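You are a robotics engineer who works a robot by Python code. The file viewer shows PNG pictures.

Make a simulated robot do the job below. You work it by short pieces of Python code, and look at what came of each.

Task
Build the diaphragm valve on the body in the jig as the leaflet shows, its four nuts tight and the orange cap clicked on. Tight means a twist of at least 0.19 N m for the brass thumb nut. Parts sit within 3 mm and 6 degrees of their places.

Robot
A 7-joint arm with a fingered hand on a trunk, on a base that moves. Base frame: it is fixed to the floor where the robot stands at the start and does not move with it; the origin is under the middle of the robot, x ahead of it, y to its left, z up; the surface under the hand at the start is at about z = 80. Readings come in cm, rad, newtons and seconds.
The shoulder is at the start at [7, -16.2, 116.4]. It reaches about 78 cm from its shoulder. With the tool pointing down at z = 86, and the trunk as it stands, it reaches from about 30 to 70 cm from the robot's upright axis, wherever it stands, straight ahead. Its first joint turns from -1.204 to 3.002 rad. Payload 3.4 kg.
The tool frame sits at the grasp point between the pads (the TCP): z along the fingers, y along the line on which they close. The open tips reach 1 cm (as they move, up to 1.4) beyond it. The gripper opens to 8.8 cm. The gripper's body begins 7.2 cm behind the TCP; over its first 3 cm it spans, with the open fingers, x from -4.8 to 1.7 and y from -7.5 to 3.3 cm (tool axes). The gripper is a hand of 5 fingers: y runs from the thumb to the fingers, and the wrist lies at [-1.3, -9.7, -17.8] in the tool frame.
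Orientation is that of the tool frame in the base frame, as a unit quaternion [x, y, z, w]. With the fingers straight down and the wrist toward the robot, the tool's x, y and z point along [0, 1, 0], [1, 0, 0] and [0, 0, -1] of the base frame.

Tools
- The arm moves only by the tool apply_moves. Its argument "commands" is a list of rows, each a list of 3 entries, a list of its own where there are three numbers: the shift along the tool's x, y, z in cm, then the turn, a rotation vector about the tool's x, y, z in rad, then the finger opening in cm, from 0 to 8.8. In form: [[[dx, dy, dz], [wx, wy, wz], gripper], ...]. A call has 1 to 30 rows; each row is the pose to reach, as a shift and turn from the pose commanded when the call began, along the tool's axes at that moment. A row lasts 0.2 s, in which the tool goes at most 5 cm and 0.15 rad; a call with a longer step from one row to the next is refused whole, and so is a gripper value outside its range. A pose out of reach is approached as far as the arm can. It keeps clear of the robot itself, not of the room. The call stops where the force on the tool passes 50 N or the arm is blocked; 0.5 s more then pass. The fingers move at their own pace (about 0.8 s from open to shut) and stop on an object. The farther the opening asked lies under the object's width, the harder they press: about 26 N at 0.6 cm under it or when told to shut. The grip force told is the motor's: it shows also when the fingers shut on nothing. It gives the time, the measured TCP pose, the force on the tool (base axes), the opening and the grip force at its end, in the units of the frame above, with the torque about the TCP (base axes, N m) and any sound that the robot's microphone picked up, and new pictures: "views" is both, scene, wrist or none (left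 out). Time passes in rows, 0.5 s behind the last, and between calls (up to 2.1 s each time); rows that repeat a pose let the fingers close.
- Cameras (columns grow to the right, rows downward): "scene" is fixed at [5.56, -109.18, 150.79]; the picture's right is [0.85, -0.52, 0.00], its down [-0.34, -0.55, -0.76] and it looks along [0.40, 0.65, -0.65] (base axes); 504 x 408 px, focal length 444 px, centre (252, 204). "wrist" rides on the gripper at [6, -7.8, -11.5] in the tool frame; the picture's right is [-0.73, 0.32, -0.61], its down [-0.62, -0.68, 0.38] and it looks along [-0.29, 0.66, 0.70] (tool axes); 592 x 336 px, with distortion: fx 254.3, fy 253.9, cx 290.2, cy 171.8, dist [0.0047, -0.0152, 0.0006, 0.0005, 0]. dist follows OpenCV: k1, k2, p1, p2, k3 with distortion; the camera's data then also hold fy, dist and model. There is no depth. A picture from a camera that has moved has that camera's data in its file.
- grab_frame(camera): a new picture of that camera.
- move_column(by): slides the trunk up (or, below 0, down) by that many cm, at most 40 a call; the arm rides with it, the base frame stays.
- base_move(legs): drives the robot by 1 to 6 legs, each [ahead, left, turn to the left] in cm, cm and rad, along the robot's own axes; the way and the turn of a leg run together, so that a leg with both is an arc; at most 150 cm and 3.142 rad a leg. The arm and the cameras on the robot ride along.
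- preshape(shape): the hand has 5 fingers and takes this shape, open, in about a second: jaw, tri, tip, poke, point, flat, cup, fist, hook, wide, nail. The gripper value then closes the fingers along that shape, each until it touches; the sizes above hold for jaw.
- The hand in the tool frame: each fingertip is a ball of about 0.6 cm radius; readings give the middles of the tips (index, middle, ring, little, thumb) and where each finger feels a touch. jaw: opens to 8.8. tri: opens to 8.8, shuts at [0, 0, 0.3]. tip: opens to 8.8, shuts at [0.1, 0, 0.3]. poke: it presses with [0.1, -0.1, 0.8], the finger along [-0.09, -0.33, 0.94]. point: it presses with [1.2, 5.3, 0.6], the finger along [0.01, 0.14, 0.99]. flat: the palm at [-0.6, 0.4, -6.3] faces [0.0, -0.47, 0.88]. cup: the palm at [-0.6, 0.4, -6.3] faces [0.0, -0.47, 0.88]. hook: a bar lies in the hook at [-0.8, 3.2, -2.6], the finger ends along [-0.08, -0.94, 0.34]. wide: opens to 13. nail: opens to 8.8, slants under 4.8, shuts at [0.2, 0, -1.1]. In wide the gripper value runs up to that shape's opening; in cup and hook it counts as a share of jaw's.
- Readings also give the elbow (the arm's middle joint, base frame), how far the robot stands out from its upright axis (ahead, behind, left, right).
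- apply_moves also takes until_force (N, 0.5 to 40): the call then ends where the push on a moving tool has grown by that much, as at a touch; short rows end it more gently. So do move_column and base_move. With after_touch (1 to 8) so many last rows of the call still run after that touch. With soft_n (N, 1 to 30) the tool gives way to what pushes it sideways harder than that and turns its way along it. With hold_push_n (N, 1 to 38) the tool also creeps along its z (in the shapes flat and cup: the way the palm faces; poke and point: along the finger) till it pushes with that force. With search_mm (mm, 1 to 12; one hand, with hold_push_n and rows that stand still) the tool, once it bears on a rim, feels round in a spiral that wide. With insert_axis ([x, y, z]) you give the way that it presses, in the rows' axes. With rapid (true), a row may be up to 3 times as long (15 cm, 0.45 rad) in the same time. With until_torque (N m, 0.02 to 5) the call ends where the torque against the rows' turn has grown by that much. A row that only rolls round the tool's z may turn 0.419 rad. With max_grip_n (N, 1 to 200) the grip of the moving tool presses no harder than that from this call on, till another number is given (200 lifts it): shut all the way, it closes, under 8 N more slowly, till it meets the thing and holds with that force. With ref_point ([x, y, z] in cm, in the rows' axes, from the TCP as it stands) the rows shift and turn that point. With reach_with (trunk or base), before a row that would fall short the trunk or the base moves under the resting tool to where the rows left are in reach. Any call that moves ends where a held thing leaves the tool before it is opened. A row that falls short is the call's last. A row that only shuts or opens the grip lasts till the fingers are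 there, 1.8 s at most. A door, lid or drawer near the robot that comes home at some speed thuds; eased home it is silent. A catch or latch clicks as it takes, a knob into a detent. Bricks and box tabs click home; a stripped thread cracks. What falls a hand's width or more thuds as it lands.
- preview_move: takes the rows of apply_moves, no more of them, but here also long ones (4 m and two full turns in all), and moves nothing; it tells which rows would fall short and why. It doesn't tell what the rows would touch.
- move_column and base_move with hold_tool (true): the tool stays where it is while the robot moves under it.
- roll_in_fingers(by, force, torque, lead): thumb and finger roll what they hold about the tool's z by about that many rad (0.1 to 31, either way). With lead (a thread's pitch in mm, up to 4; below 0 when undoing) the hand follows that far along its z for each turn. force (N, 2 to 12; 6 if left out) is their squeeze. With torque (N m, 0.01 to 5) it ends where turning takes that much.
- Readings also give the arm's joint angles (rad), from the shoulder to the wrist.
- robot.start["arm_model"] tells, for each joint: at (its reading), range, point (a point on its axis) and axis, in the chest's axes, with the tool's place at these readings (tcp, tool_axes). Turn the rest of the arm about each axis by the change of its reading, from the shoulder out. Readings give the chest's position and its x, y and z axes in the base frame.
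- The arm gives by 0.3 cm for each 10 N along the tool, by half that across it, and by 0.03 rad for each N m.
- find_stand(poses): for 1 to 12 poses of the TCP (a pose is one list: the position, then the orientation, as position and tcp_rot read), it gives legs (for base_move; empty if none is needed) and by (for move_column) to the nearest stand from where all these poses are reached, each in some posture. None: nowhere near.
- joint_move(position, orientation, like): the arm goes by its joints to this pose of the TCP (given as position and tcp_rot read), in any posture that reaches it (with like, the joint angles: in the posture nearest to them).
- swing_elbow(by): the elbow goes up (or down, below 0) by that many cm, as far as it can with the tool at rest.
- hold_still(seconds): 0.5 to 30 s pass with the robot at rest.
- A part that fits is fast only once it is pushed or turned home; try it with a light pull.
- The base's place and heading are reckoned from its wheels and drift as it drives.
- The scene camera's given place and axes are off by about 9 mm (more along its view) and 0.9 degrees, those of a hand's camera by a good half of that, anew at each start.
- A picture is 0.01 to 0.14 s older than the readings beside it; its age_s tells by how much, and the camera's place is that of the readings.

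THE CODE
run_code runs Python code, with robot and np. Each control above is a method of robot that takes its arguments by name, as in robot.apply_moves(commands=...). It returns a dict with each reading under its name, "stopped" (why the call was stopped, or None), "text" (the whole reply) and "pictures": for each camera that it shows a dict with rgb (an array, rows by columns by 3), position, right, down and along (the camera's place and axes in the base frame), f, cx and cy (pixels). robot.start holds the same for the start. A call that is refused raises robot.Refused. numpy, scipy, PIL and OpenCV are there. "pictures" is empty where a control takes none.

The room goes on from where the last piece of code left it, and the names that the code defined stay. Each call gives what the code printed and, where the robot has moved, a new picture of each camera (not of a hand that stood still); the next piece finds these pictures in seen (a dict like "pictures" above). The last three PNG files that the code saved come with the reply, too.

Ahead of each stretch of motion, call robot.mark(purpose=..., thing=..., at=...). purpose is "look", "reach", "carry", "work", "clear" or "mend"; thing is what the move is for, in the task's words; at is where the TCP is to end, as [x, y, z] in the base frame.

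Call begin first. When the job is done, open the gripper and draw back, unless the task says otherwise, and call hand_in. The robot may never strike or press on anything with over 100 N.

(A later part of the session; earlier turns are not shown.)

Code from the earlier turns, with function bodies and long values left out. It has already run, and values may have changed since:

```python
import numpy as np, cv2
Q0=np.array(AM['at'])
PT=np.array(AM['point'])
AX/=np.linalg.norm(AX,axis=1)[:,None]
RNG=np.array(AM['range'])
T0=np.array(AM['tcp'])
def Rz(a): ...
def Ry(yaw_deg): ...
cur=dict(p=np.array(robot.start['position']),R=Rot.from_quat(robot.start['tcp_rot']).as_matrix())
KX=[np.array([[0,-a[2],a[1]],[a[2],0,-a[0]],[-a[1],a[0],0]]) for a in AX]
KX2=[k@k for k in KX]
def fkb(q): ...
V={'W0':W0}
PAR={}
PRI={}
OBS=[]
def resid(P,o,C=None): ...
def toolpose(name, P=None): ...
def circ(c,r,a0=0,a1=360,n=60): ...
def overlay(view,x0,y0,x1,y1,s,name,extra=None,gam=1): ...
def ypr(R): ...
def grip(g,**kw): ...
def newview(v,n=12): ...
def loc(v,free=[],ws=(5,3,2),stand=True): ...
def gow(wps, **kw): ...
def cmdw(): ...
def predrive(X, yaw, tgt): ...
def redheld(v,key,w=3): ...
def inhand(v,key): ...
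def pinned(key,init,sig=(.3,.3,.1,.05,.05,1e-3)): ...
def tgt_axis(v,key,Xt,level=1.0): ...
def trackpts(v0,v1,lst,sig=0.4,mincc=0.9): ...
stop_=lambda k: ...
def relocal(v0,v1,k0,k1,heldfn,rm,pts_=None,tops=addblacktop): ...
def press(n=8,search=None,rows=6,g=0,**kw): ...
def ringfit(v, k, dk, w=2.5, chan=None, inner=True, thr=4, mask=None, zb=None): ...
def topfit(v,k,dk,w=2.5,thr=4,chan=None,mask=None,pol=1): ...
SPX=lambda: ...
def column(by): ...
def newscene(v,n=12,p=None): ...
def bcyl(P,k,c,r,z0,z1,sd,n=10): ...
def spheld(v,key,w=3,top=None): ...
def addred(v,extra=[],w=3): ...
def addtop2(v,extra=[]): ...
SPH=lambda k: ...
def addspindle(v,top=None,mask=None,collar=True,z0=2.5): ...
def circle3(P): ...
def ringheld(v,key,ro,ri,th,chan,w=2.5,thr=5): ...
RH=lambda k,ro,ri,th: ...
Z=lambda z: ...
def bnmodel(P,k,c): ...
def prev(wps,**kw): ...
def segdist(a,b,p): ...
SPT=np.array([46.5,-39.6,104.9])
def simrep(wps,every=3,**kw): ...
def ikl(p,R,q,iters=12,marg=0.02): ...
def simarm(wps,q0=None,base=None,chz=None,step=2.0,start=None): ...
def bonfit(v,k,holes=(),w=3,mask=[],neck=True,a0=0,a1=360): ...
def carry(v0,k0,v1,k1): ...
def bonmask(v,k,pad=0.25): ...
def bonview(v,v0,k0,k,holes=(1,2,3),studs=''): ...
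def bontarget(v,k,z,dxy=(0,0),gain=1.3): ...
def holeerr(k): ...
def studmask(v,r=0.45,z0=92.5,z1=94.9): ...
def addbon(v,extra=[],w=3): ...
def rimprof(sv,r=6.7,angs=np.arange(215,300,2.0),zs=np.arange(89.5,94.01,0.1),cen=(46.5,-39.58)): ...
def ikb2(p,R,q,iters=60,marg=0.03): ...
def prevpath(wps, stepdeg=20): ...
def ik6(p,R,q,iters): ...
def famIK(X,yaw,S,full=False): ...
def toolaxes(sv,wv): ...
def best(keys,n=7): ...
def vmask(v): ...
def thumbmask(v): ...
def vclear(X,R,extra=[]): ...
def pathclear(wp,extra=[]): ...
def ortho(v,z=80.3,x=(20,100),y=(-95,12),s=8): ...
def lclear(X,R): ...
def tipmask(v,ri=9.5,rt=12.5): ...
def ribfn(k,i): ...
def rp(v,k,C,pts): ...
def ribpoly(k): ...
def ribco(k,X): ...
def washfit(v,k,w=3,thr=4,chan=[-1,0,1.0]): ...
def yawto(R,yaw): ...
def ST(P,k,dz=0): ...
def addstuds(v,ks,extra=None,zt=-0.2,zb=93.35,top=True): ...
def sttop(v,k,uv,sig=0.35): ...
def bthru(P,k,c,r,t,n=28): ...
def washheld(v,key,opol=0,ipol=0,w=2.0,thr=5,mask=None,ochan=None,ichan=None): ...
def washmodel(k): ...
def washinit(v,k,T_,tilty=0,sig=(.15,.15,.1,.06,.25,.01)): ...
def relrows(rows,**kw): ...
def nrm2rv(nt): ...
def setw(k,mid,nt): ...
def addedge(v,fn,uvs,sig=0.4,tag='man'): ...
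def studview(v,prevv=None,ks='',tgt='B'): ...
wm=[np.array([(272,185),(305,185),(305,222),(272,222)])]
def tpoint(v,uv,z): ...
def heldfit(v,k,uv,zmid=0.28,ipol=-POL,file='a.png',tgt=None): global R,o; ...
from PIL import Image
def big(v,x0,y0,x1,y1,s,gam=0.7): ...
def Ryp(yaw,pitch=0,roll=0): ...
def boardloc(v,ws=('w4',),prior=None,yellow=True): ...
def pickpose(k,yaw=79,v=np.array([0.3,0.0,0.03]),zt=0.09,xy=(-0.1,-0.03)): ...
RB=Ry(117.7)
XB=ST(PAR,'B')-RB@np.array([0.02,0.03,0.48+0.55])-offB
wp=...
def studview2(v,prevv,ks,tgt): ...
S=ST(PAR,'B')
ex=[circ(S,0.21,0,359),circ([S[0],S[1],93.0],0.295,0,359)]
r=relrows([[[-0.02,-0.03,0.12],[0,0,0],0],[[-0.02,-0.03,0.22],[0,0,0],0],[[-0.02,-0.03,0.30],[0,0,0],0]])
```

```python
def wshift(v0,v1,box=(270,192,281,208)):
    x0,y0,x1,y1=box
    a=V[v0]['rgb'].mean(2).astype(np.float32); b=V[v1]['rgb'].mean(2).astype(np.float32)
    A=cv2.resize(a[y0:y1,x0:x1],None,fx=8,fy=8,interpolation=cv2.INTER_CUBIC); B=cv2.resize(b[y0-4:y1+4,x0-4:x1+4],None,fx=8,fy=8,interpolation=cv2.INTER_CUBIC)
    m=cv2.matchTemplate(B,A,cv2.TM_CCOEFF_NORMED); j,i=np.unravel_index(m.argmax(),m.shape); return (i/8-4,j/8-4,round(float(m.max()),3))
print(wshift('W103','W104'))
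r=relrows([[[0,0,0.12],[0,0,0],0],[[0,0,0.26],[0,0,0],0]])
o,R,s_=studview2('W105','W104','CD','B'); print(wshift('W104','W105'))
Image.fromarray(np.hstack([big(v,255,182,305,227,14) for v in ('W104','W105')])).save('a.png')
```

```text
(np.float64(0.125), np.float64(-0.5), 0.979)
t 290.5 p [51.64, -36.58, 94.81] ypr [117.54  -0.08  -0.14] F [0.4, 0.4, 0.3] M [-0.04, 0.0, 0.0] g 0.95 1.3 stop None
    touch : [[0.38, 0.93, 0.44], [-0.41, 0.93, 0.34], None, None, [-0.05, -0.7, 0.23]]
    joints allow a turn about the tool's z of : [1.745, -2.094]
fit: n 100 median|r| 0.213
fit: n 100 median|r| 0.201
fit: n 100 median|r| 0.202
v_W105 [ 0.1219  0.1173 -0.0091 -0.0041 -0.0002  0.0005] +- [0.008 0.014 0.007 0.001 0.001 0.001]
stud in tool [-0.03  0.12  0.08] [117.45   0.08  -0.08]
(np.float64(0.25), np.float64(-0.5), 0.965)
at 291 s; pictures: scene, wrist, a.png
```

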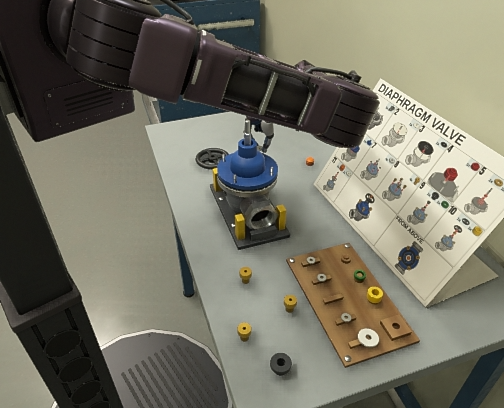

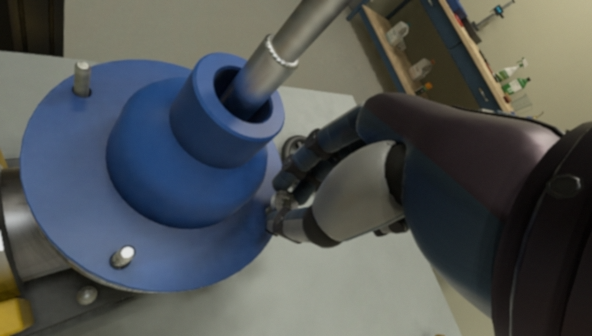

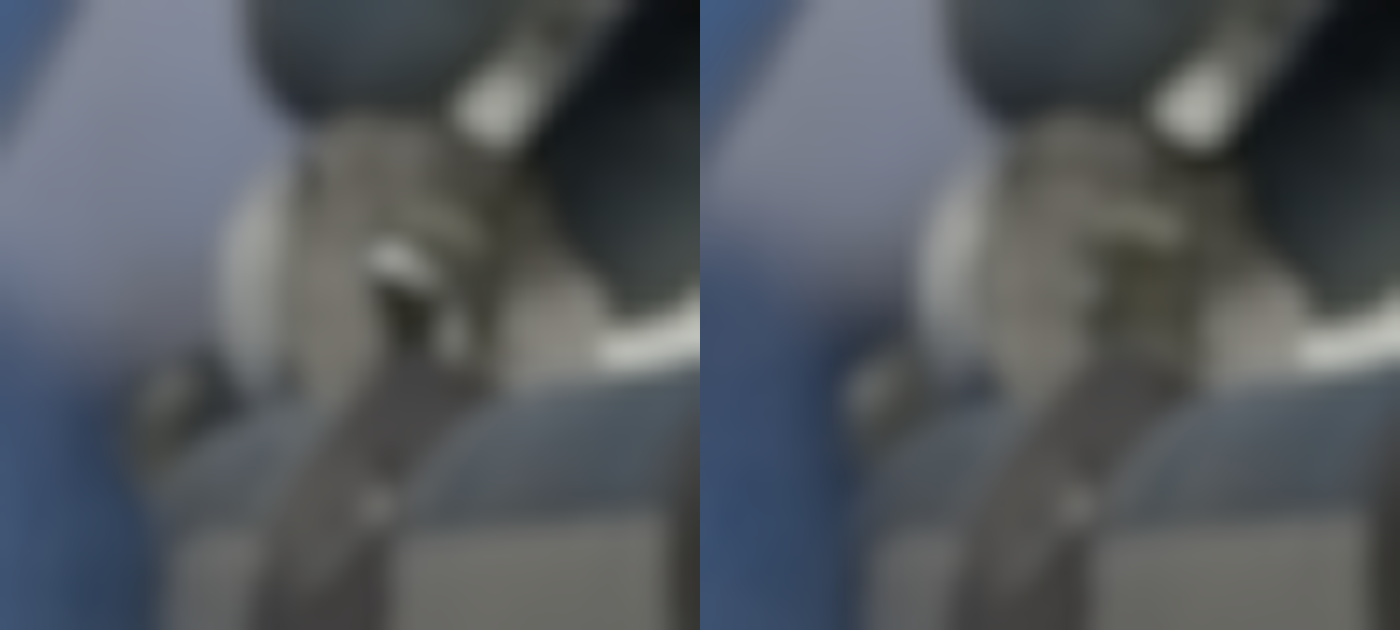

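```python
r=relrows([[[0,0,0.3],[0,0,0],0],[[0,0,0.6],[0,0,0],0],[[0,0,0.72],[0,0,0],0]])
robot.mark(purpose='clear',thing='washer',at=[51.4,-36.5,97.5])
r=grip(2.8)
newview('W106',12)
Image.fromarray(big('W106',240,170,320,240,12)).save('a.png')
Xp,Rp=pickpose('w2',v=np.array([0.15,0,0]),zt=0.1,xy=(0.02,0.0)); Xp[2]=82.28
pc=cmdw()[0]
wp=[(pc+[0,0,2.8],RB,2.8),(np.array([55.5,-43,98.5]),Ry(110),2.8),(np.array([52,-58,92.]),Ry(90),2.8),(Xp+[0,0.3,3.5],Rp,2.8),(Xp+[0,0,1.0],Rp,2.8)]
pathclear(wp); print(Xp,prev(wp)[:40])
```

```text
t 291.4 p [51.46, -36.56, 94.18] ypr [117.66  -0.08  -0.14] F [-0.9, 0.1, 0.5] M [0.0, 0.01, 0.03] g 0.95 1.3 stop None
    touch : [[0.32, 0.88, 0.36], [-0.29, 0.86, 0.29], None, None, [-0.02, -0.78, 0.27]]
    joints allow a turn about the tool's z of : [1.745, -2.094]
t 292.6 p [51.49, -36.59, 94.18] ypr [117.54  -0.08  -0.14] F [0.0, 0.3, 0.0] M [0.0, 0.04, -0.02] g 2.54 0.2 stop None
    mean force : [0.16, 0.3, -0.07]
    joints allow a turn about the tool's z of : [1.745, -2.094]
clear [(1.2, 0), (2.6, 0), (4.7, 7), (8.2, 7), (15.0, 7)] elbow 30.7 fore 10.0
[ 47.70117465 -66.34569574  82.28      ] every row is in reach
fingertips at the
at 293 s; pictures: scene, wrist, a.png
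```

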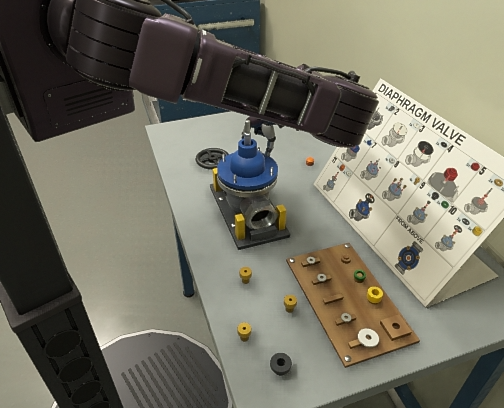

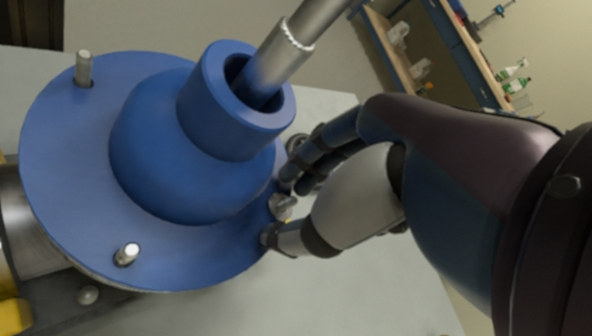

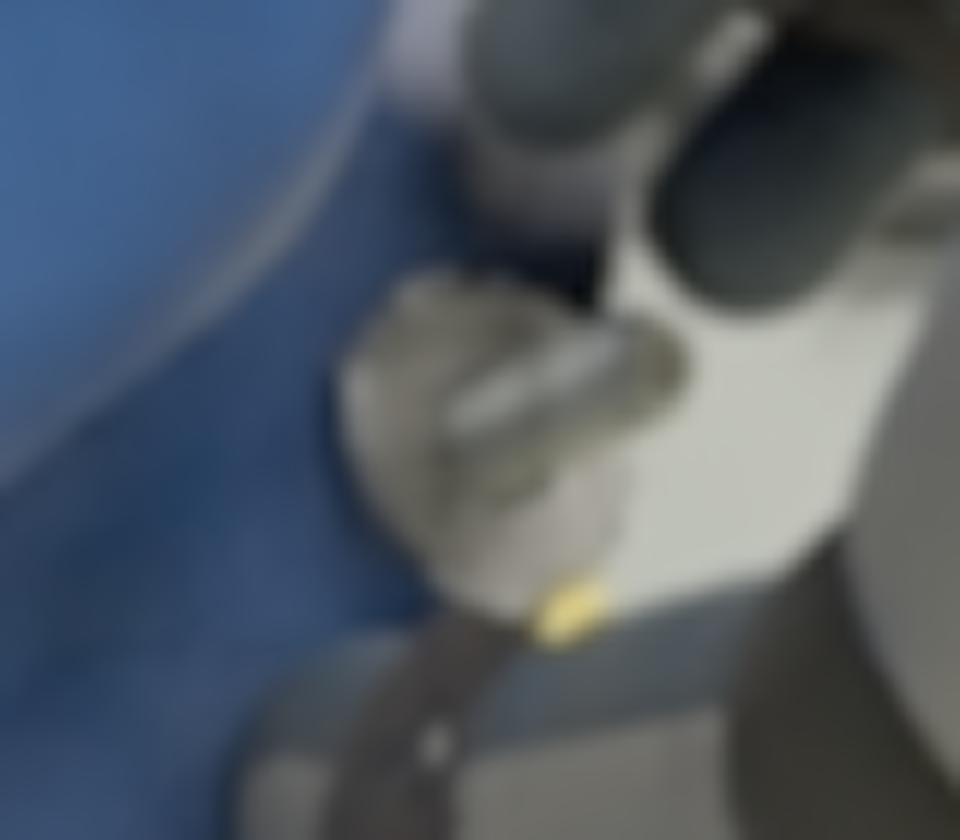

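```python
robot.mark(purpose='reach',thing='washer',at=[float(x) for x in Xp])
r=gow(wp,v=4.0)
def washview(v,k,others,prior):
    newview(v,24)
    PRI['v_'+v]=(prior.copy(),np.array([.15,.15,.06,.0015,.0015,.001])); PAR['v_'+v][:]=PRI['v_'+v][0]
    for q in [k]+list(others): washfit(v,q)
    loc(v,stand=False,ws=(5,3,2))
    o,R=toolpose(v); t=R.T@(PAR[k][:3]-o); print(o.round(2),'washer top in tool',t.round(2),ypr(R)); return o,R,t
o,R,t=washview('W107','w2',['w4','w1d'],PAR['v_W100'])
overlay('W107',190,130,400,336,5,'a.png',gam=0.8,extra=[ribpoly(k) for k in (1,2,3,4)]+[circ(PAR['yellow'],1.4,0,359)])
```

```text
t 296.1 p [47.85, -66.56, 83.23] ypr [79.22 -0.1   0.12] F [-0.3, -0.2, -0.2] M [-0.03, -0.01, -0.03] g 2.55 0.0 stop None
    joints allow a turn about the tool's z of : [0.349, -3.142]
fit: n 46 median|r| 0.219
fit: n 47 median|r| 0.191
fit: n 47 median|r| 0.192
v_W107 [ 0.3432 -0.0153 -0.0776  0.0032  0.0045 -0.    ] +- [0.034 0.036 0.047 0.001 0.001 0.001]
[ 47.8  -66.4   83.28] washer top in tool [-0.02  0.05  1.11] [79.16 -0.21  0.31]
at 296 s; pictures: scene, wrist, a.png
```

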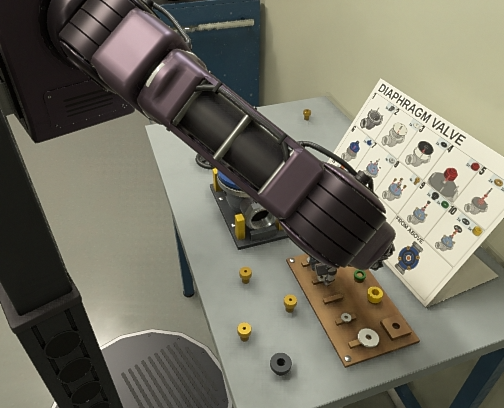

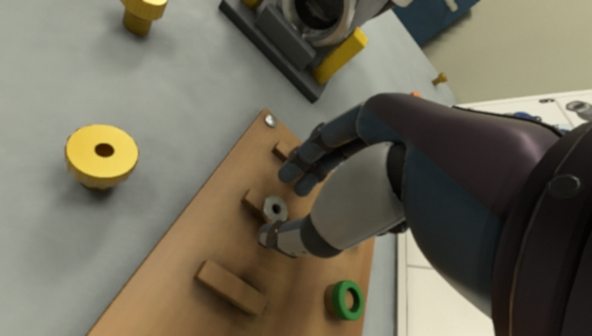

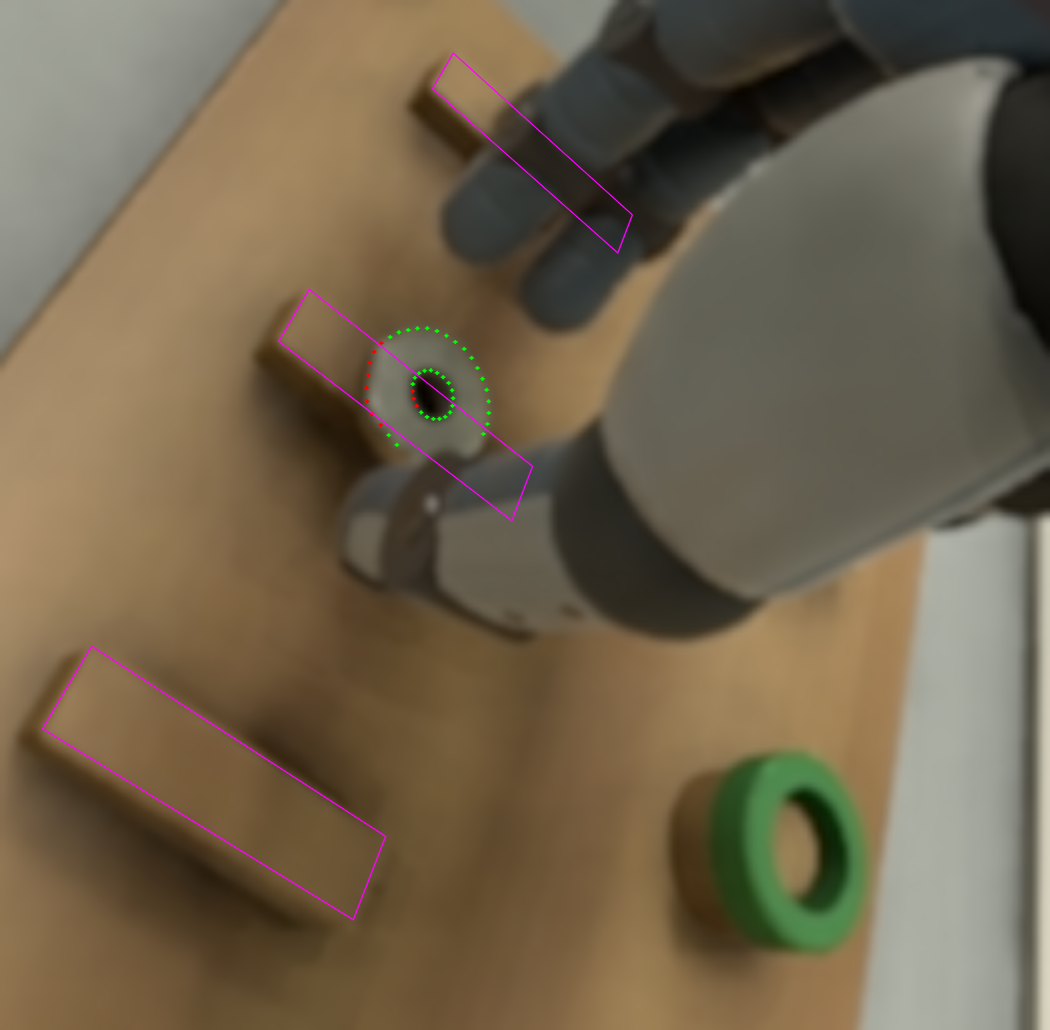

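```python
def holepx(v,uv0,r=6):
    # darkest-blob centroid near uv0
    im=V[v]['rgb'].mean(2); x0,y0=int(uv0[0])-r,int(uv0[1])-r; a=im[y0:y0+2*r+1,x0:x0+2*r+1]
    t=(a.min()+np.percentile(a,80))/2; w=np.clip((t+8-a)/16,0,1); yy,xx=np.mgrid[:a.shape[0],:a.shape[1]]
    w=w*((xx-r)**2+(yy-r)**2<=(r+0.5)**2)
    return np.array([x0+(w*xx).sum()/w.sum(),y0+(w*yy).sum()/w.sum()])
print(holepx('W100',(285,204.5)))
d=t-[0.02,0.0,0.1]
r=relrows([[[float(d[0]),float(d[1]),0.55],[0,0,0],2.6],[[float(d[0]),float(d[1]),float(d[2])],[0,0,0],2.4]])
newview('W108',16); h=holepx('W108',(285,204.5)); e=tpoint('W108',h,0.1); print(h,e.round(2))
if abs(e[0]-0.02)<0.13 and abs(e[1])<0.2:
    r=grip(0,max_grip_n=1.3); print(r['fingertips'])
newview('W109',24)
Image.fromarray(np.hstack([big(v,262,182,312,232,10) for v in ('W101','W108','W109')])).save('a.png')
```

```text
[284.84571829 204.68433189]
t 296.9 p [47.96, -66.4, 82.27] ypr [79.22 -0.09  0.24] F [0.0, 0.3, 0.7] M [0.01, 0.01, -0.01] g 2.42 0.0 stop None
    joints allow a turn about the tool's z of : [1.396, -2.967]
[283.49313596 204.85079536] [ 0.08 -0.1   0.1 ]
t 298.1 p [47.96, -66.4, 82.29] ypr [79.22 -0.1   0.12] F [-1.0, 0.4, -0.4] M [-0.03, -0.03, 0.02] g 0.91 1.3 stop None
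    mean force : [-0.03, 0.29, 0.34]
    touch : [[0.63, 0.46, 0.43], [-0.7, 0.53, 0.26], None, None, [-0.1, -0.88, 0.24]]
    joints allow a turn about the tool's z of : [1.396, -2.967]
[[0.78, 0.9, 0.36], [-0.65, 1.19, 0.26], [-2.07, -0.58, -4.77], [-3.12, -0.73, -5.32], [-0.04, -1.56, 0.33]]
at 298 s; pictures: scene, wrist, a.png
```

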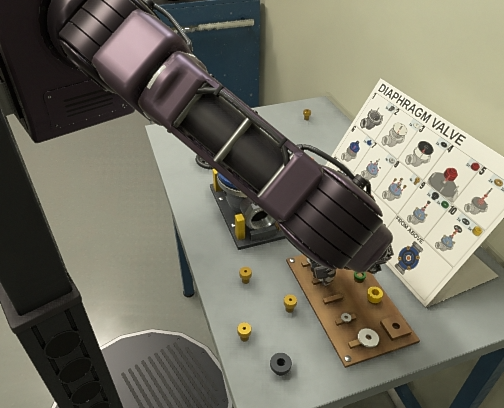

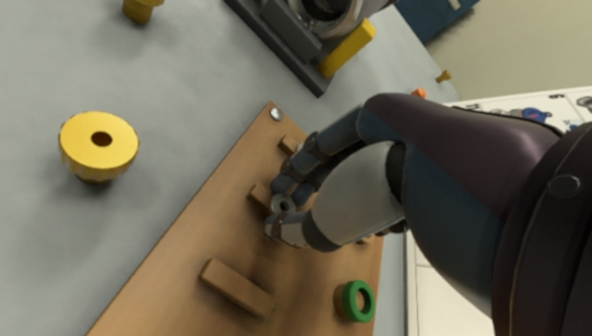

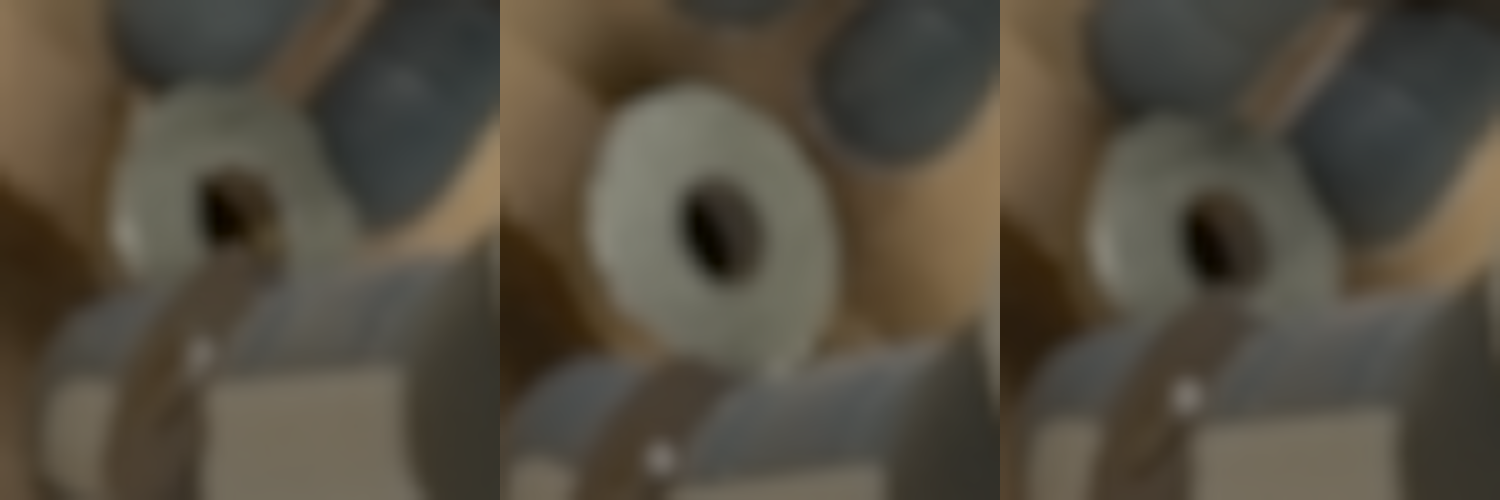

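```python
def studtarget(k,yaw,hole,gap=0.5,off=np.array([0.1,0.1,-0.1])):
    R=Ry(yaw); return ST(PAR,k)-R@np.array([hole[0],hole[1],0.48+gap])-off,R
for yaw in (28,36,45):
    XC,RC_=studtarget('C',yaw,(0.02,-0.16))
    pc=cmdw()[0]
    wp=[(pc+[0,0,3],Ry(79),0),(np.array([50,-56,94.]),Ry(55),0),(XC+[0.6,-1.5,2.6],RC_,0),(XC+[0,0,0.7],RC_,0),(XC,RC_,0)]
    print(yaw,XC); pathclear(wp); print(prev(wp+[(XC-[0,0,2],RC_,0)])[:200].split('fingertips')[0])
```

```text
28 [ 49.72945579 -44.53125622  95.81813145]
clear [(15.2, 7), (7.7, 7), (4.7, 0), (2.4, 0), (2.0, 0)] elbow 20.4 fore 5.7
every row is in reach

36 [ 49.71999316 -44.51084742  95.81813145]
clear [(15.2, 7), (7.7, 7), (4.6, 5), (2.3, 5), (1.9, 5)] elbow 22.2 fore 5.4
every row is in reach

45 [ 49.70607396 -44.48971777  95.81813145]
clear [(15.2, 7), (7.7, 7), (4.2, 6), (2.1, 5), (1.7, 5)] elbow 24.1 fore 5.6
every row is in reach
at 298 s; pictures: scene, wrist
```

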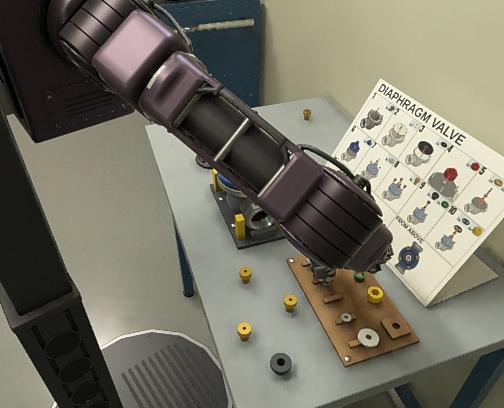

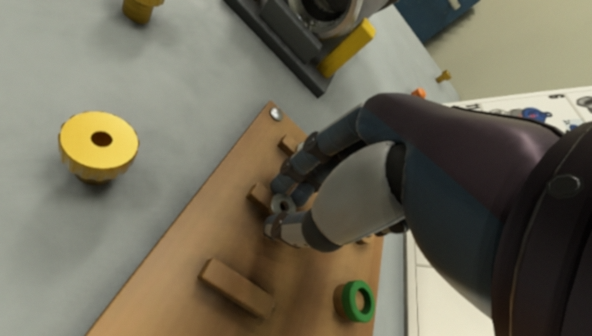

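```python
XC,RC_=studtarget('C',33,(0.02,-0.16))
wp=[(pc+[0,0,3],Ry(79),0),(np.array([50,-56,94.]),Ry(55),0),(XC+[0.6,-1.5,2.6],RC_,0),(XC+[0,0,0.7],RC_,0),(XC,RC_,0)]
o_=simarm([(w[0],w[1]) for w in wp],step=1.0)
for X,q,e,P in o_[::2]+o_[-1:]: print(np.round(X,1),np.round(q,2),np.round(e,2),'el',P[3].round(1),'P4',P[4].round(1),'P5',P[5].round(1),round(segdist(P[4],P[5],SPT),1))
print(cur['r']['elbow'],cur['r']['joint angles'])
```

```text
[ 47.8 -66.3  83.3] [ 0.29  1.   -1.19  1.98  2.84  1.39 -1.14] 9.23 el [ 27.8 -80.9 114.2] P4 [ 32.2 -75.4 108.8] P5 [ 38.9 -60.6 101.8] 22.5
[ 47.8 -66.3  85.3] [-0.16  0.76 -0.48  2.02  2.84  1.39 -1.63] 6.15 el [ 19.7 -77.6 108.6] P4 [ 26.6 -73.2 105.3] P5 [ 39.3 -60.9 103.4] 22.5
[ 48.1 -64.7  86.6] [-0.25  0.33 -0.11  2.04  2.84  1.39 -2.06] 1.55 el [ 15.4 -67.5 102.7] P4 [ 23.8 -65.2 101.4] P5 [ 40.2 -59.  104.4] 20.4
[ 48.4 -63.1  88. ] [-0.21  0.04  0.05  2.07  2.7   1.39 -2.3 ] 1.36 el [ 15.2 -59.  101. ] P4 [ 23.9 -58.4 100.7] P5 [ 40.9 -56.9 105.8] 18.2
[ 48.8 -61.5  89.3] [-0.15 -0.2   0.16  2.09  2.55  1.39 -2.45] 0.37 el [ 16.2 -51.7 101.3] P4 [ 25.  -52.5 101.3] P5 [ 41.7 -54.9 107.1] 16.2
[ 49.1 -60.   90.6] [-0.1  -0.34  0.2   2.1   2.41  1.39 -2.49] 0.11 el [ 17.5 -47.3 102.3] P4 [ 26.2 -48.7 102.5] P5 [ 42.5 -52.9 108.4] 14.3
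[ 49.5 -58.4  92. ] [-0.06 -0.38  0.18  2.1   2.3   1.39 -2.46] 2.03 el [ 18.6 -46.  102.8] P4 [ 27.3 -47.2 103.3] P5 [ 43.3 -51.5 109.7] 13.1
[ 49.8 -56.8  93.3] [-0.02 -0.38  0.14  2.1   2.2   1.39 -2.42] 5.05 el [ 19.7 -45.8 102.9] P4 [ 28.4 -46.7 103.8] P5 [ 44.3 -50.5 111. ] 12.3
[ 50.  -55.   94.4] [ 0.01 -0.38  0.1   2.08  2.09  1.39 -2.36] 8.09 el [ 20.7 -45.6 103. ] P4 [ 29.4 -46.1 104.3] P5 [ 45.1 -49.2 111.9] 11.4
[ 50.1 -53.   95.3] [ 0.04 -0.38  0.06  2.05  1.97  1.39 -2.29] 11.16 el [ 21.5 -45.4 103.1] P4 [ 30.3 -45.4 104.6] P5 [ 46.  -47.7 112.6] 10.4
[ 50.2 -51.   96.2] [ 0.08 -0.38  0.02  2.01  1.86  1.39 -2.22] 14.27 el [ 22.5 -45.2 103.3] P4 [ 31.2 -44.8 104.9] P5 [ 46.9 -46.3 113.1] 9.5
[ 50.2 -49.   97.1] [ 0.12 -0.38 -0.01  1.97  1.74  1.39 -2.16] 17.44 el [ 23.6 -45.  103.6] P4 [ 32.2 -44.2 105.2] P5 [ 47.9 -45.  113.5] 8.6
[ 50.3 -47.   98. ] [ 0.16 -0.38 -0.03  1.91  1.63  1.39 -2.1 ] 20.68 el [ 24.9 -44.8 103.9] P4 [ 33.5 -43.7 105.5] P5 [ 49.2 -43.8 113.8] 7.8
[ 50.  -45.3  97.5] [ 0.16 -0.38 -0.05  1.85  1.59  1.39 -2.03] 21.88 el [ 24.8 -44.8 103.9] P4 [ 33.5 -43.3 105.1] P5 [ 49.5 -42.8 112.6] 6.6
[ 49.7 -44.5  95.8] [ 0.13 -0.38 -0.05  1.82  1.64  1.39 -1.96] 20.92 el [ 23.9 -44.8 103.7] P4 [ 32.6 -43.3 104.3] P5 [ 49.1 -42.4 110.8] 5.4
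[ 49.7 -44.5  95.8] [ 0.13 -0.38 -0.05  1.82  1.64  1.39 -1.96] 20.92 el [ 23.9 -44.8 103.7] P4 [ 32.6 -43.3 104.3] P5 [ 49.1 -42.4 110.8] 5.4
[30.82, -83.38, 119.14] [0.609, 1.129, -1.436, 1.45, 2.178, -0.559, -1.63]
at 298 s; pictures: none, as the robot has not moved
```

```python
r=cur['r']; bx,by,hh=r['robot x, y, heading']
t_,Rq,P,A=fkb(np.array(r['joint angles'])[None])
print(t_[0]@Rz(hh).T+[bx,by,r['chest position'][2]],ypr(Rz(hh)@Rq[0]),(P[0]@Rz(hh).T+[bx,by,r['chest position'][2]]).round(1),RNG)
```

```text
[ 48.02751296 -65.82713327  82.37671975] [-162.96   -0.15    0.01] [[ 18.  -50.4 131.7]
 [ 18.7 -57.  131.8]
 [ 21.8 -65.1 128.5]
 [ 30.7 -82.7 119.1]
 [ 36.5 -82.2 112.5]
 [ 47.4 -75.5 100.2]
 [ 48.  -72.3  95.8]] [[-1.15192  2.96706]
 [-0.40143  2.56563]
 [-2.56563  2.56563]
 [ 0.03491  2.51327]
 [-2.86234  2.86234]
 [-1.41372  1.41372]
 [-3.00197  3.00197]]
at 298 s; pictures: none, as the robot has not moved
```

```python
am=robot.start['arm_model']
_FKR=np.array(am['tool_axes'],float).T; _FKT=np.array(am['tcp'],float)
print(T0,_FKT)
_PT,_AX,_Q0,_KX,_KX2=PT.copy(),AX.copy(),np.array(Q0).copy(),np.array(KX).copy(),np.array(KX2).copy()
u_,_,vt_=np.linalg.svd(_FKR); _FKR=u_@vt_
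def fkb(q):
    n=len(q); R=np.tile(np.eye(3),(n,1,1)); t=np.zeros((n,3)); P=np.zeros((n,7,3));A=np.zeros((n,7,3))
    for i in range(7):
        P[:,i]=R@_PT[i]+t; A[:,i]=R@_AX[i]
        a=(q[:,i]-_Q0[i])[:,None,None]
        Ri=np.eye(3)+np.sin(a)*_KX[i]+(1-np.cos(a))*_KX2[i]
        t=t+np.einsum('nij,nj->ni',R,_PT[i]-Ri@_PT[i]); R=R@Ri
    return R@_FKT+t, R@_FKR, P, A
R0=_FKR.copy()
t_,Rq,P,A=fkb(np.array(r['joint angles'])[None]); print(t_[0]@Rz(hh).T+[bx,by,r['chest position'][2]],ypr(Rz(hh)@Rq[0]))
pathclear(wp)
o_=simarm([(w[0],w[1]) for w in wp],step=1.0)
for X,q,e,P in o_[::6]+o_[-1:]: print(np.round(X,1),np.round(q,2),np.round(e,2),'el',P[3].round(1),'P4',P[4].round(1),'P5',P[5].round(1),round(segdist(P[4],P[5],SPT),1))
```

```text
[ 35.94 -40.8    2.18] [ 35.94 -40.8    2.18]
[ 48.02751296 -65.82713327  82.37671975] [79.06  0.11 -0.08]
clear [(15.2, 7), (7.7, 7), (4.7, 5), (2.4, 5), (2.0, 5)] elbow 39.6 fore 14.8
[ 47.8 -66.3  83.3] [ 0.61  1.16 -1.43  1.48  2.18 -0.56 -1.62] 0.0 el [ 30.3 -83.2 119.9] P4 [ 36.2 -82.7 113.3] P5 [ 47.1 -76.  101. ] 36.7
[ 48.4 -63.1  88. ] [ 0.78  1.24 -1.56  1.74  1.89 -0.43 -1.13] 0.0 el [ 30.4 -84.3 122.9] P4 [ 36.4 -82.2 116.7] P5 [ 46.6 -72.7 105.7] 33.1
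[ 49.5 -58.4  92. ] [ 0.9   1.24 -1.62  1.97  1.19 -0.41 -0.18] 0.0 el [ 31.4 -84.2 123.9] P4 [ 37.1 -80.2 118.6] P5 [ 45.8 -67.4 109.8] 28.3
[ 50.1 -53.   95.3] [ 0.82  1.15 -1.43  2.16  0.7  -0.69  0.5 ] 0.0 el [ 32.7 -82.8 121.8] P4 [ 37.9 -76.8 118. ] P5 [ 44.6 -61.1 113.1] 23.1
[ 50.3 -47.   98. ] [ 0.79  0.94 -1.33  2.28  0.49 -1.1   0.9 ] 0.0 el [ 36.  -78.8 118. ] P4 [ 39.8 -71.1 116.2] P5 [ 43.1 -53.6 115.8] 18.1
[ 49.7 -44.5  95.8] [ 0.74  0.84 -1.35  2.23  0.37 -1.16  0.97] 0.0 el [ 36.6 -76.4 115.5] P4 [ 39.9 -68.4 113.7] P5 [ 42.3 -50.8 113.6] 14.8
at 298 s; pictures: none, as the robot has not moved
```

```python
robot.mark(purpose='carry',thing='washer',at=[float(x) for x in XC-[0,0,1.6]])
r=gow(wp,v=3.6)
o,R,s_=studview2('W110',None,'DA','C')
S=ST(PAR,'C'); ex=[circ(S,0.21,0,359),circ([S[0],S[1],93.0],0.295,0,359)]
overlay('W110',255,182,305,227,14,'t.png',extra=ex,gam=0.7)
Image.fromarray(np.hstack([big('W102',255,182,305,227,14),np.array(Image.open('t.png'))])).save('a.png')
overlay('W110',0,0,340,336,3,'t.png',extra=[circ(ST(PAR,k),0.21,0,359) for k in 'ABCD'])
```

```text
t 300.7 p [49.99, -44.69, 95.8] ypr [32.87 -0.16 -0.05] F [0.3, 0.4, -0.7] M [0.02, -0.03, 0.04] g 0.95 1.6 stop None
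    touch : [[0.6, 0.53, 0.42], [-0.59, 0.61, 0.31], None, None, [-0.07, -0.99, 0.31]]
    joints allow a turn about the tool's z of : [0.175, -4.189]
fit: n 108 median|r| 0.18
fit: n 109 median|r| 0.197
fit: n 107 median|r| 0.179
v_W110 [ 0.1976 -0.0067 -0.0237  0.0007 -0.002  -0.0012] +- [0.013 0.01  0.009 0.001 0.001 0.001]
stud in tool [ 0.07 -0.17  1.02] [32.73 -0.24 -0.2 ]
at 301 s; pictures: scene, wrist, a.png, t.png
```

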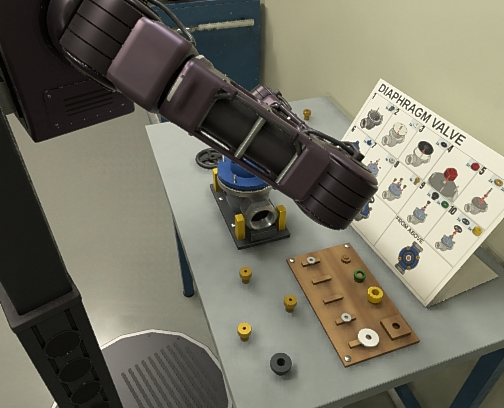

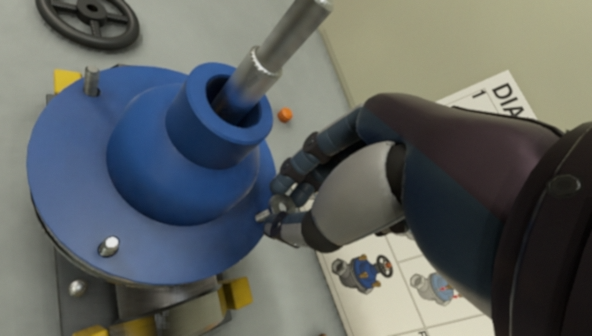

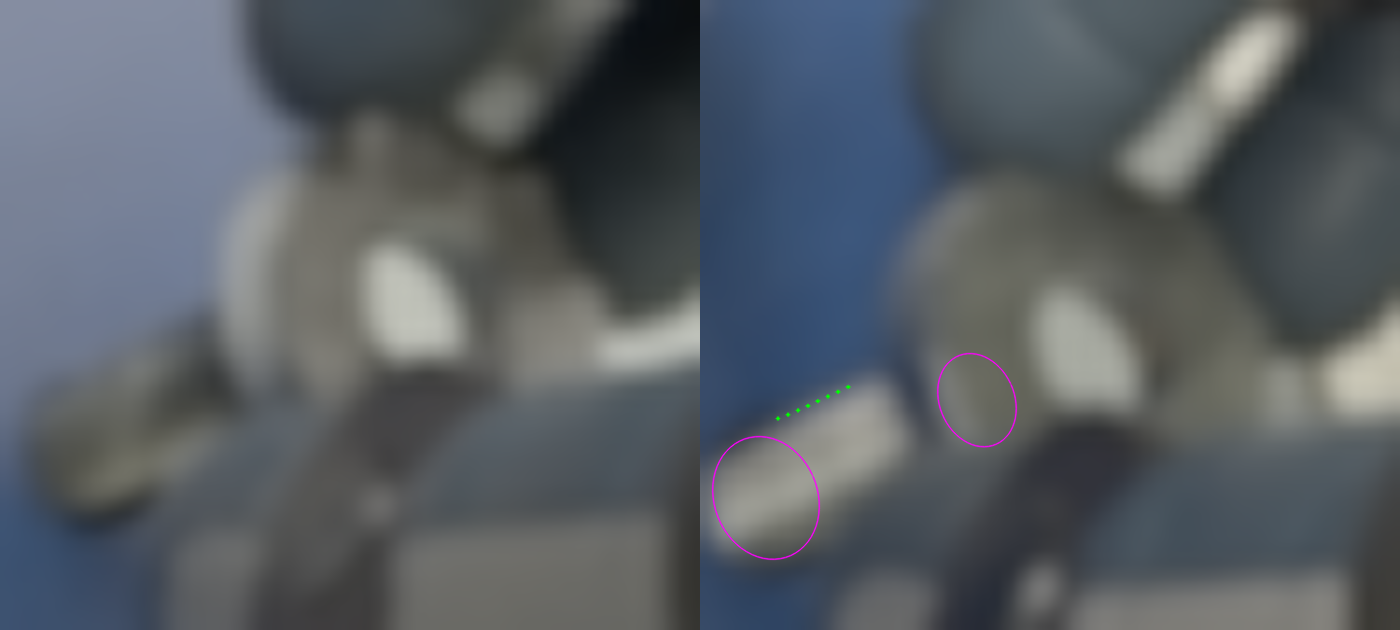

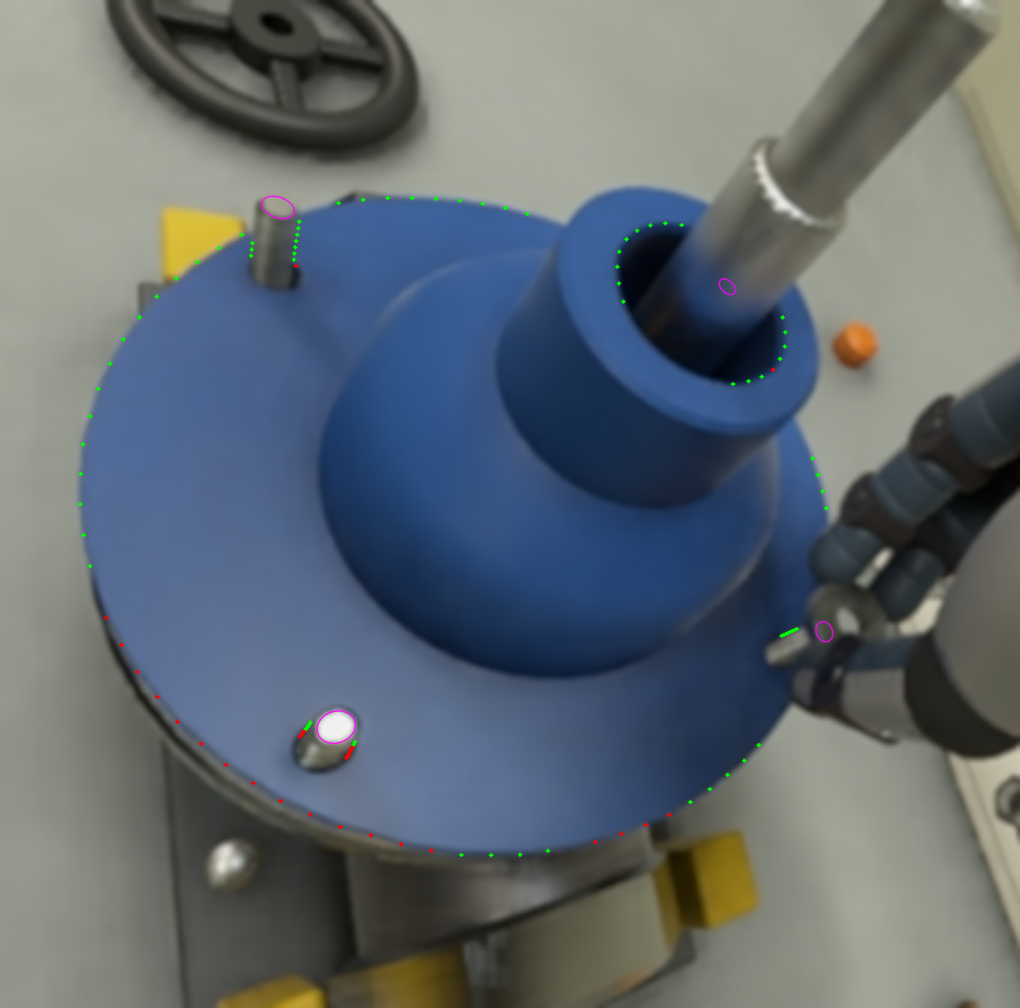

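```python
def lenspx(v,uv0,r=5):
    im=V[v]['rgb'].mean(2); x0,y0=int(round(uv0[0]))-r,int(round(uv0[1]))-r; a=im[y0:y0+2*r+1,x0:x0+2*r+1]
    t=(a.max()+np.percentile(a,25))/2; w=np.clip((a-t+8)/16,0,1); yy,xx=np.mgrid[:a.shape[0],:a.shape[1]]
    w=w*((xx-r)**2+(yy-r)**2<=(r+0.5)**2)
    return np.array([x0+(w*xx).sum()/w.sum(),y0+(w*yy).sum()/w.sum()])
lB=lenspx('W102',(284,203)); lC=lenspx('W110',(282,206.5)); print(lB,lC)
HOFF=np.array([-0.03,0.12])-tpoint('W102',lB,0.28)[:2]; hole=tpoint('W110',lC,0.28)[:2]+HOFF; print(HOFF,hole)
d=s_-[hole[0],hole[1],0.6]; print(d)
r=relrows([[[float(d[0]),float(d[1]),0.2],[0,0,0],0],[[float(x) for x in d],[0,0,0],0]])
o,R,s_=studview2('W111','W110','DA','C'); print('miss',(s_[:2]-hole).round(2))
overlay('W111',255,182,305,227,14,'t.png',extra=ex,gam=0.7)
Image.fromarray(np.hstack([big('W111',255,182,305,227,14),np.array(Image.open('t.png'))])).save('a.png')
```

```text
[283.6404257  203.25753015] [281.80732027 206.64372084]
[-0.06168689 -0.0097573 ] [-0.01333987 -0.15538612]
[ 0.0850541  -0.01954758  0.4156565 ]
t 301.4 p [49.91, -44.52, 95.27] ypr [33.03 -0.05 -0.1 ] F [0.7, -0.5, -0.7] M [0.02, 0.01, 0.02] g 0.95 1.7 stop None
    touch : [[0.57, 0.52, 0.36], [-0.56, 0.57, 0.32], None, None, [-0.12, -0.94, 0.33]]
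    joints allow a turn about the tool's z of : [0.349, -4.189]
Traceback (most recent call last):
  File "code42", line 26, in loc
    for w in ws: measure(lambda k:k[0]==v,w=w); solve(free=fr)
                                                ~~~~~^^^^^^^^^
  File "code16", line 48, in solve
    T=Track(PAR); T.used=set(); resid(T,o); deps.append(T.used)
                                ~~~~~^^^^^
  File "code16", line 38, in resid
    X=np.atleast_2d(o['fn'](P) if not o.get('needcam') else o['fn'](P,c))
                    ~~~~~~~^^^
  File "code18", line 24, in <lambda>
    if o['tag']=='man_'+k: o['fn']=(lambda P,i=i:hole(P,'white',i,P['wd'][1]-0.03))
                                                 ~~~~^^^^^^^^^^^^^^^^^^^^^^^^^^^^^
TypeError: 'numpy.ndarray' object is not callable
at 301 s; pictures: scene, wrist
```

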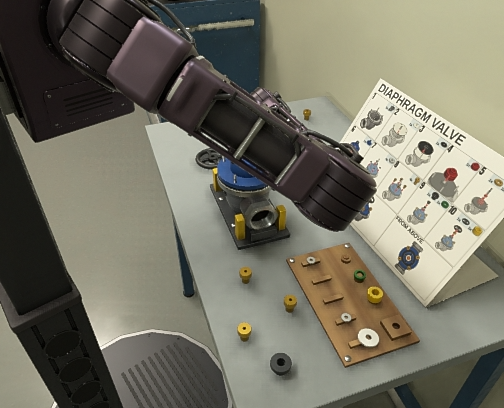

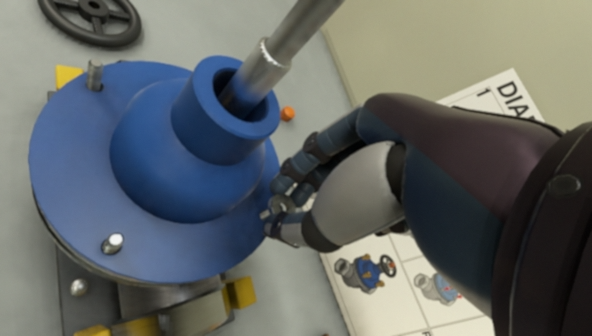

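```python
HOLE=hole.copy()
def cleanobs():
    keep=[]
    for ob in OBS:
        try: resid(PAR,ob); keep.append(ob)
        except Exception as e: pass
    n=len(OBS)-len(keep); OBS[:]=keep; print('dropped',n)
cleanobs()
loc('W111',stand=False,ws=(4,3,2)); o,R=toolpose('W111'); s_=R.T@(ST(PAR,'C')-o); print(s_.round(2),'miss',(s_[:2]-HOLE).round(2))
overlay('W111',255,182,305,227,14,'t.png',extra=ex,gam=0.7)
Image.fromarray(np.hstack([big('W111',255,182,305,227,14),np.array(Image.open('t.png'))])).save('a.png')
```

```text
dropped 21
fit: n 102 median|r| 0.193
fit: n 102 median|r| 0.186
fit: n 102 median|r| 0.186
v_W111 [ 0.2382  0.0965 -0.0836 -0.0001 -0.0027 -0.0014] +- [0.013 0.01  0.008 0.001 0.001 0.001]
[ 0.01 -0.11  0.57] miss [0.02 0.05]
at 301 s; pictures: t.png, a.png
```

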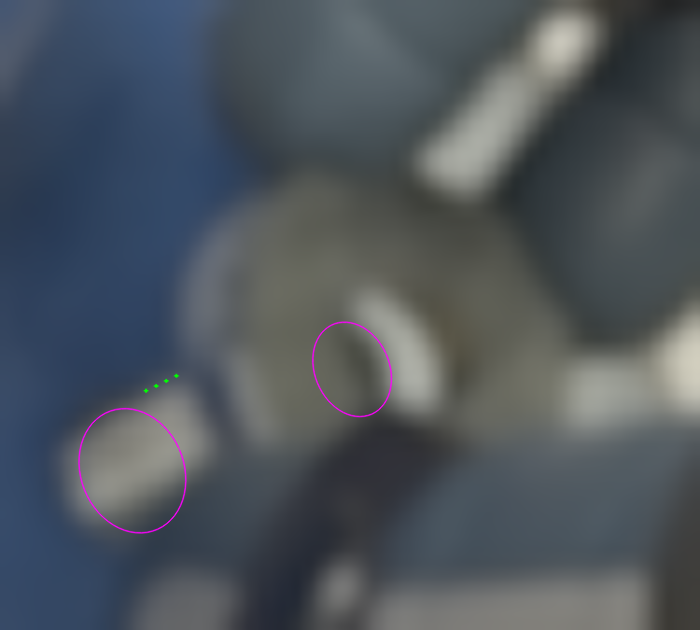

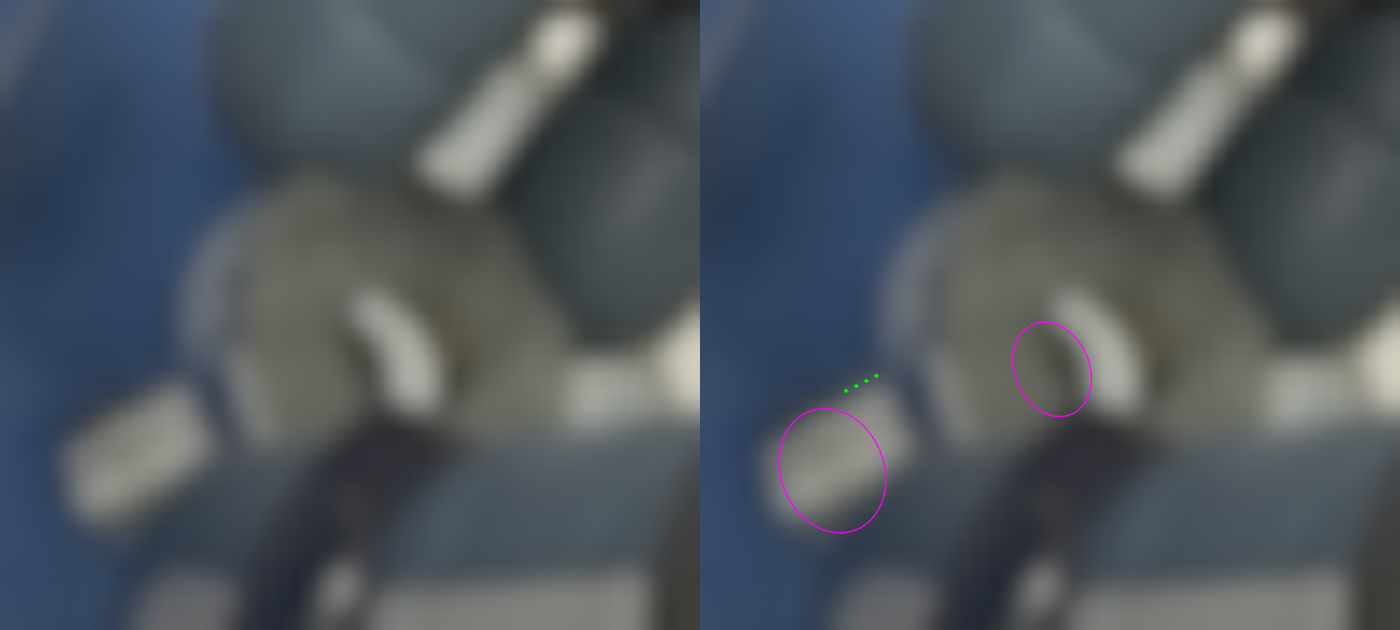

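```python
r=relrows([[[0.02,0.04,0.1],[0,0,0],0],[[0.02,0.04,0.22],[0,0,0],0],[[0.02,0.04,0.33],[0,0,0],0]])
o,R,s_=studview2('W112','W111','DA','C'); print('miss',(s_[:2]-HOLE).round(2),wshift('W111','W112',(268,194,279,208)))
overlay('W112',255,182,305,227,14,'t.png',extra=ex,gam=0.7)
Image.fromarray(np.hstack([big('W111',255,182,305,227,14),big('W112',255,182,305,227,14)])).save('a.png')
```

```text
t 302.5 p [49.89, -44.59, 94.94] ypr [33.03 -0.05 -0.1 ] F [0.5, -0.1, 0.6] M [0.0, -0.01, 0.01] g 0.95 1.2 stop None
    touch : [[0.61, 0.42, 0.38], [-0.6, 0.71, 0.28], None, None, [-0.02, -1.09, 0.32]]
    joints allow a turn about the tool's z of : [0.349, -4.189]
fit: n 100 median|r| 0.206
fit: n 96 median|r| 0.203
fit: n 95 median|r| 0.2
v_W112 [ 0.2179  0.0443 -0.0552 -0.     -0.002  -0.001 ] +- [0.013 0.009 0.008 0.001 0.001 0.001]
stud in tool [-0.01 -0.17  0.18] [32.86 -0.28 -0.19]
miss [ 0.   -0.02] (np.float64(0.125), np.float64(-0.5), 0.952)
at 303 s; pictures: scene, wrist, t.png, a.png
```

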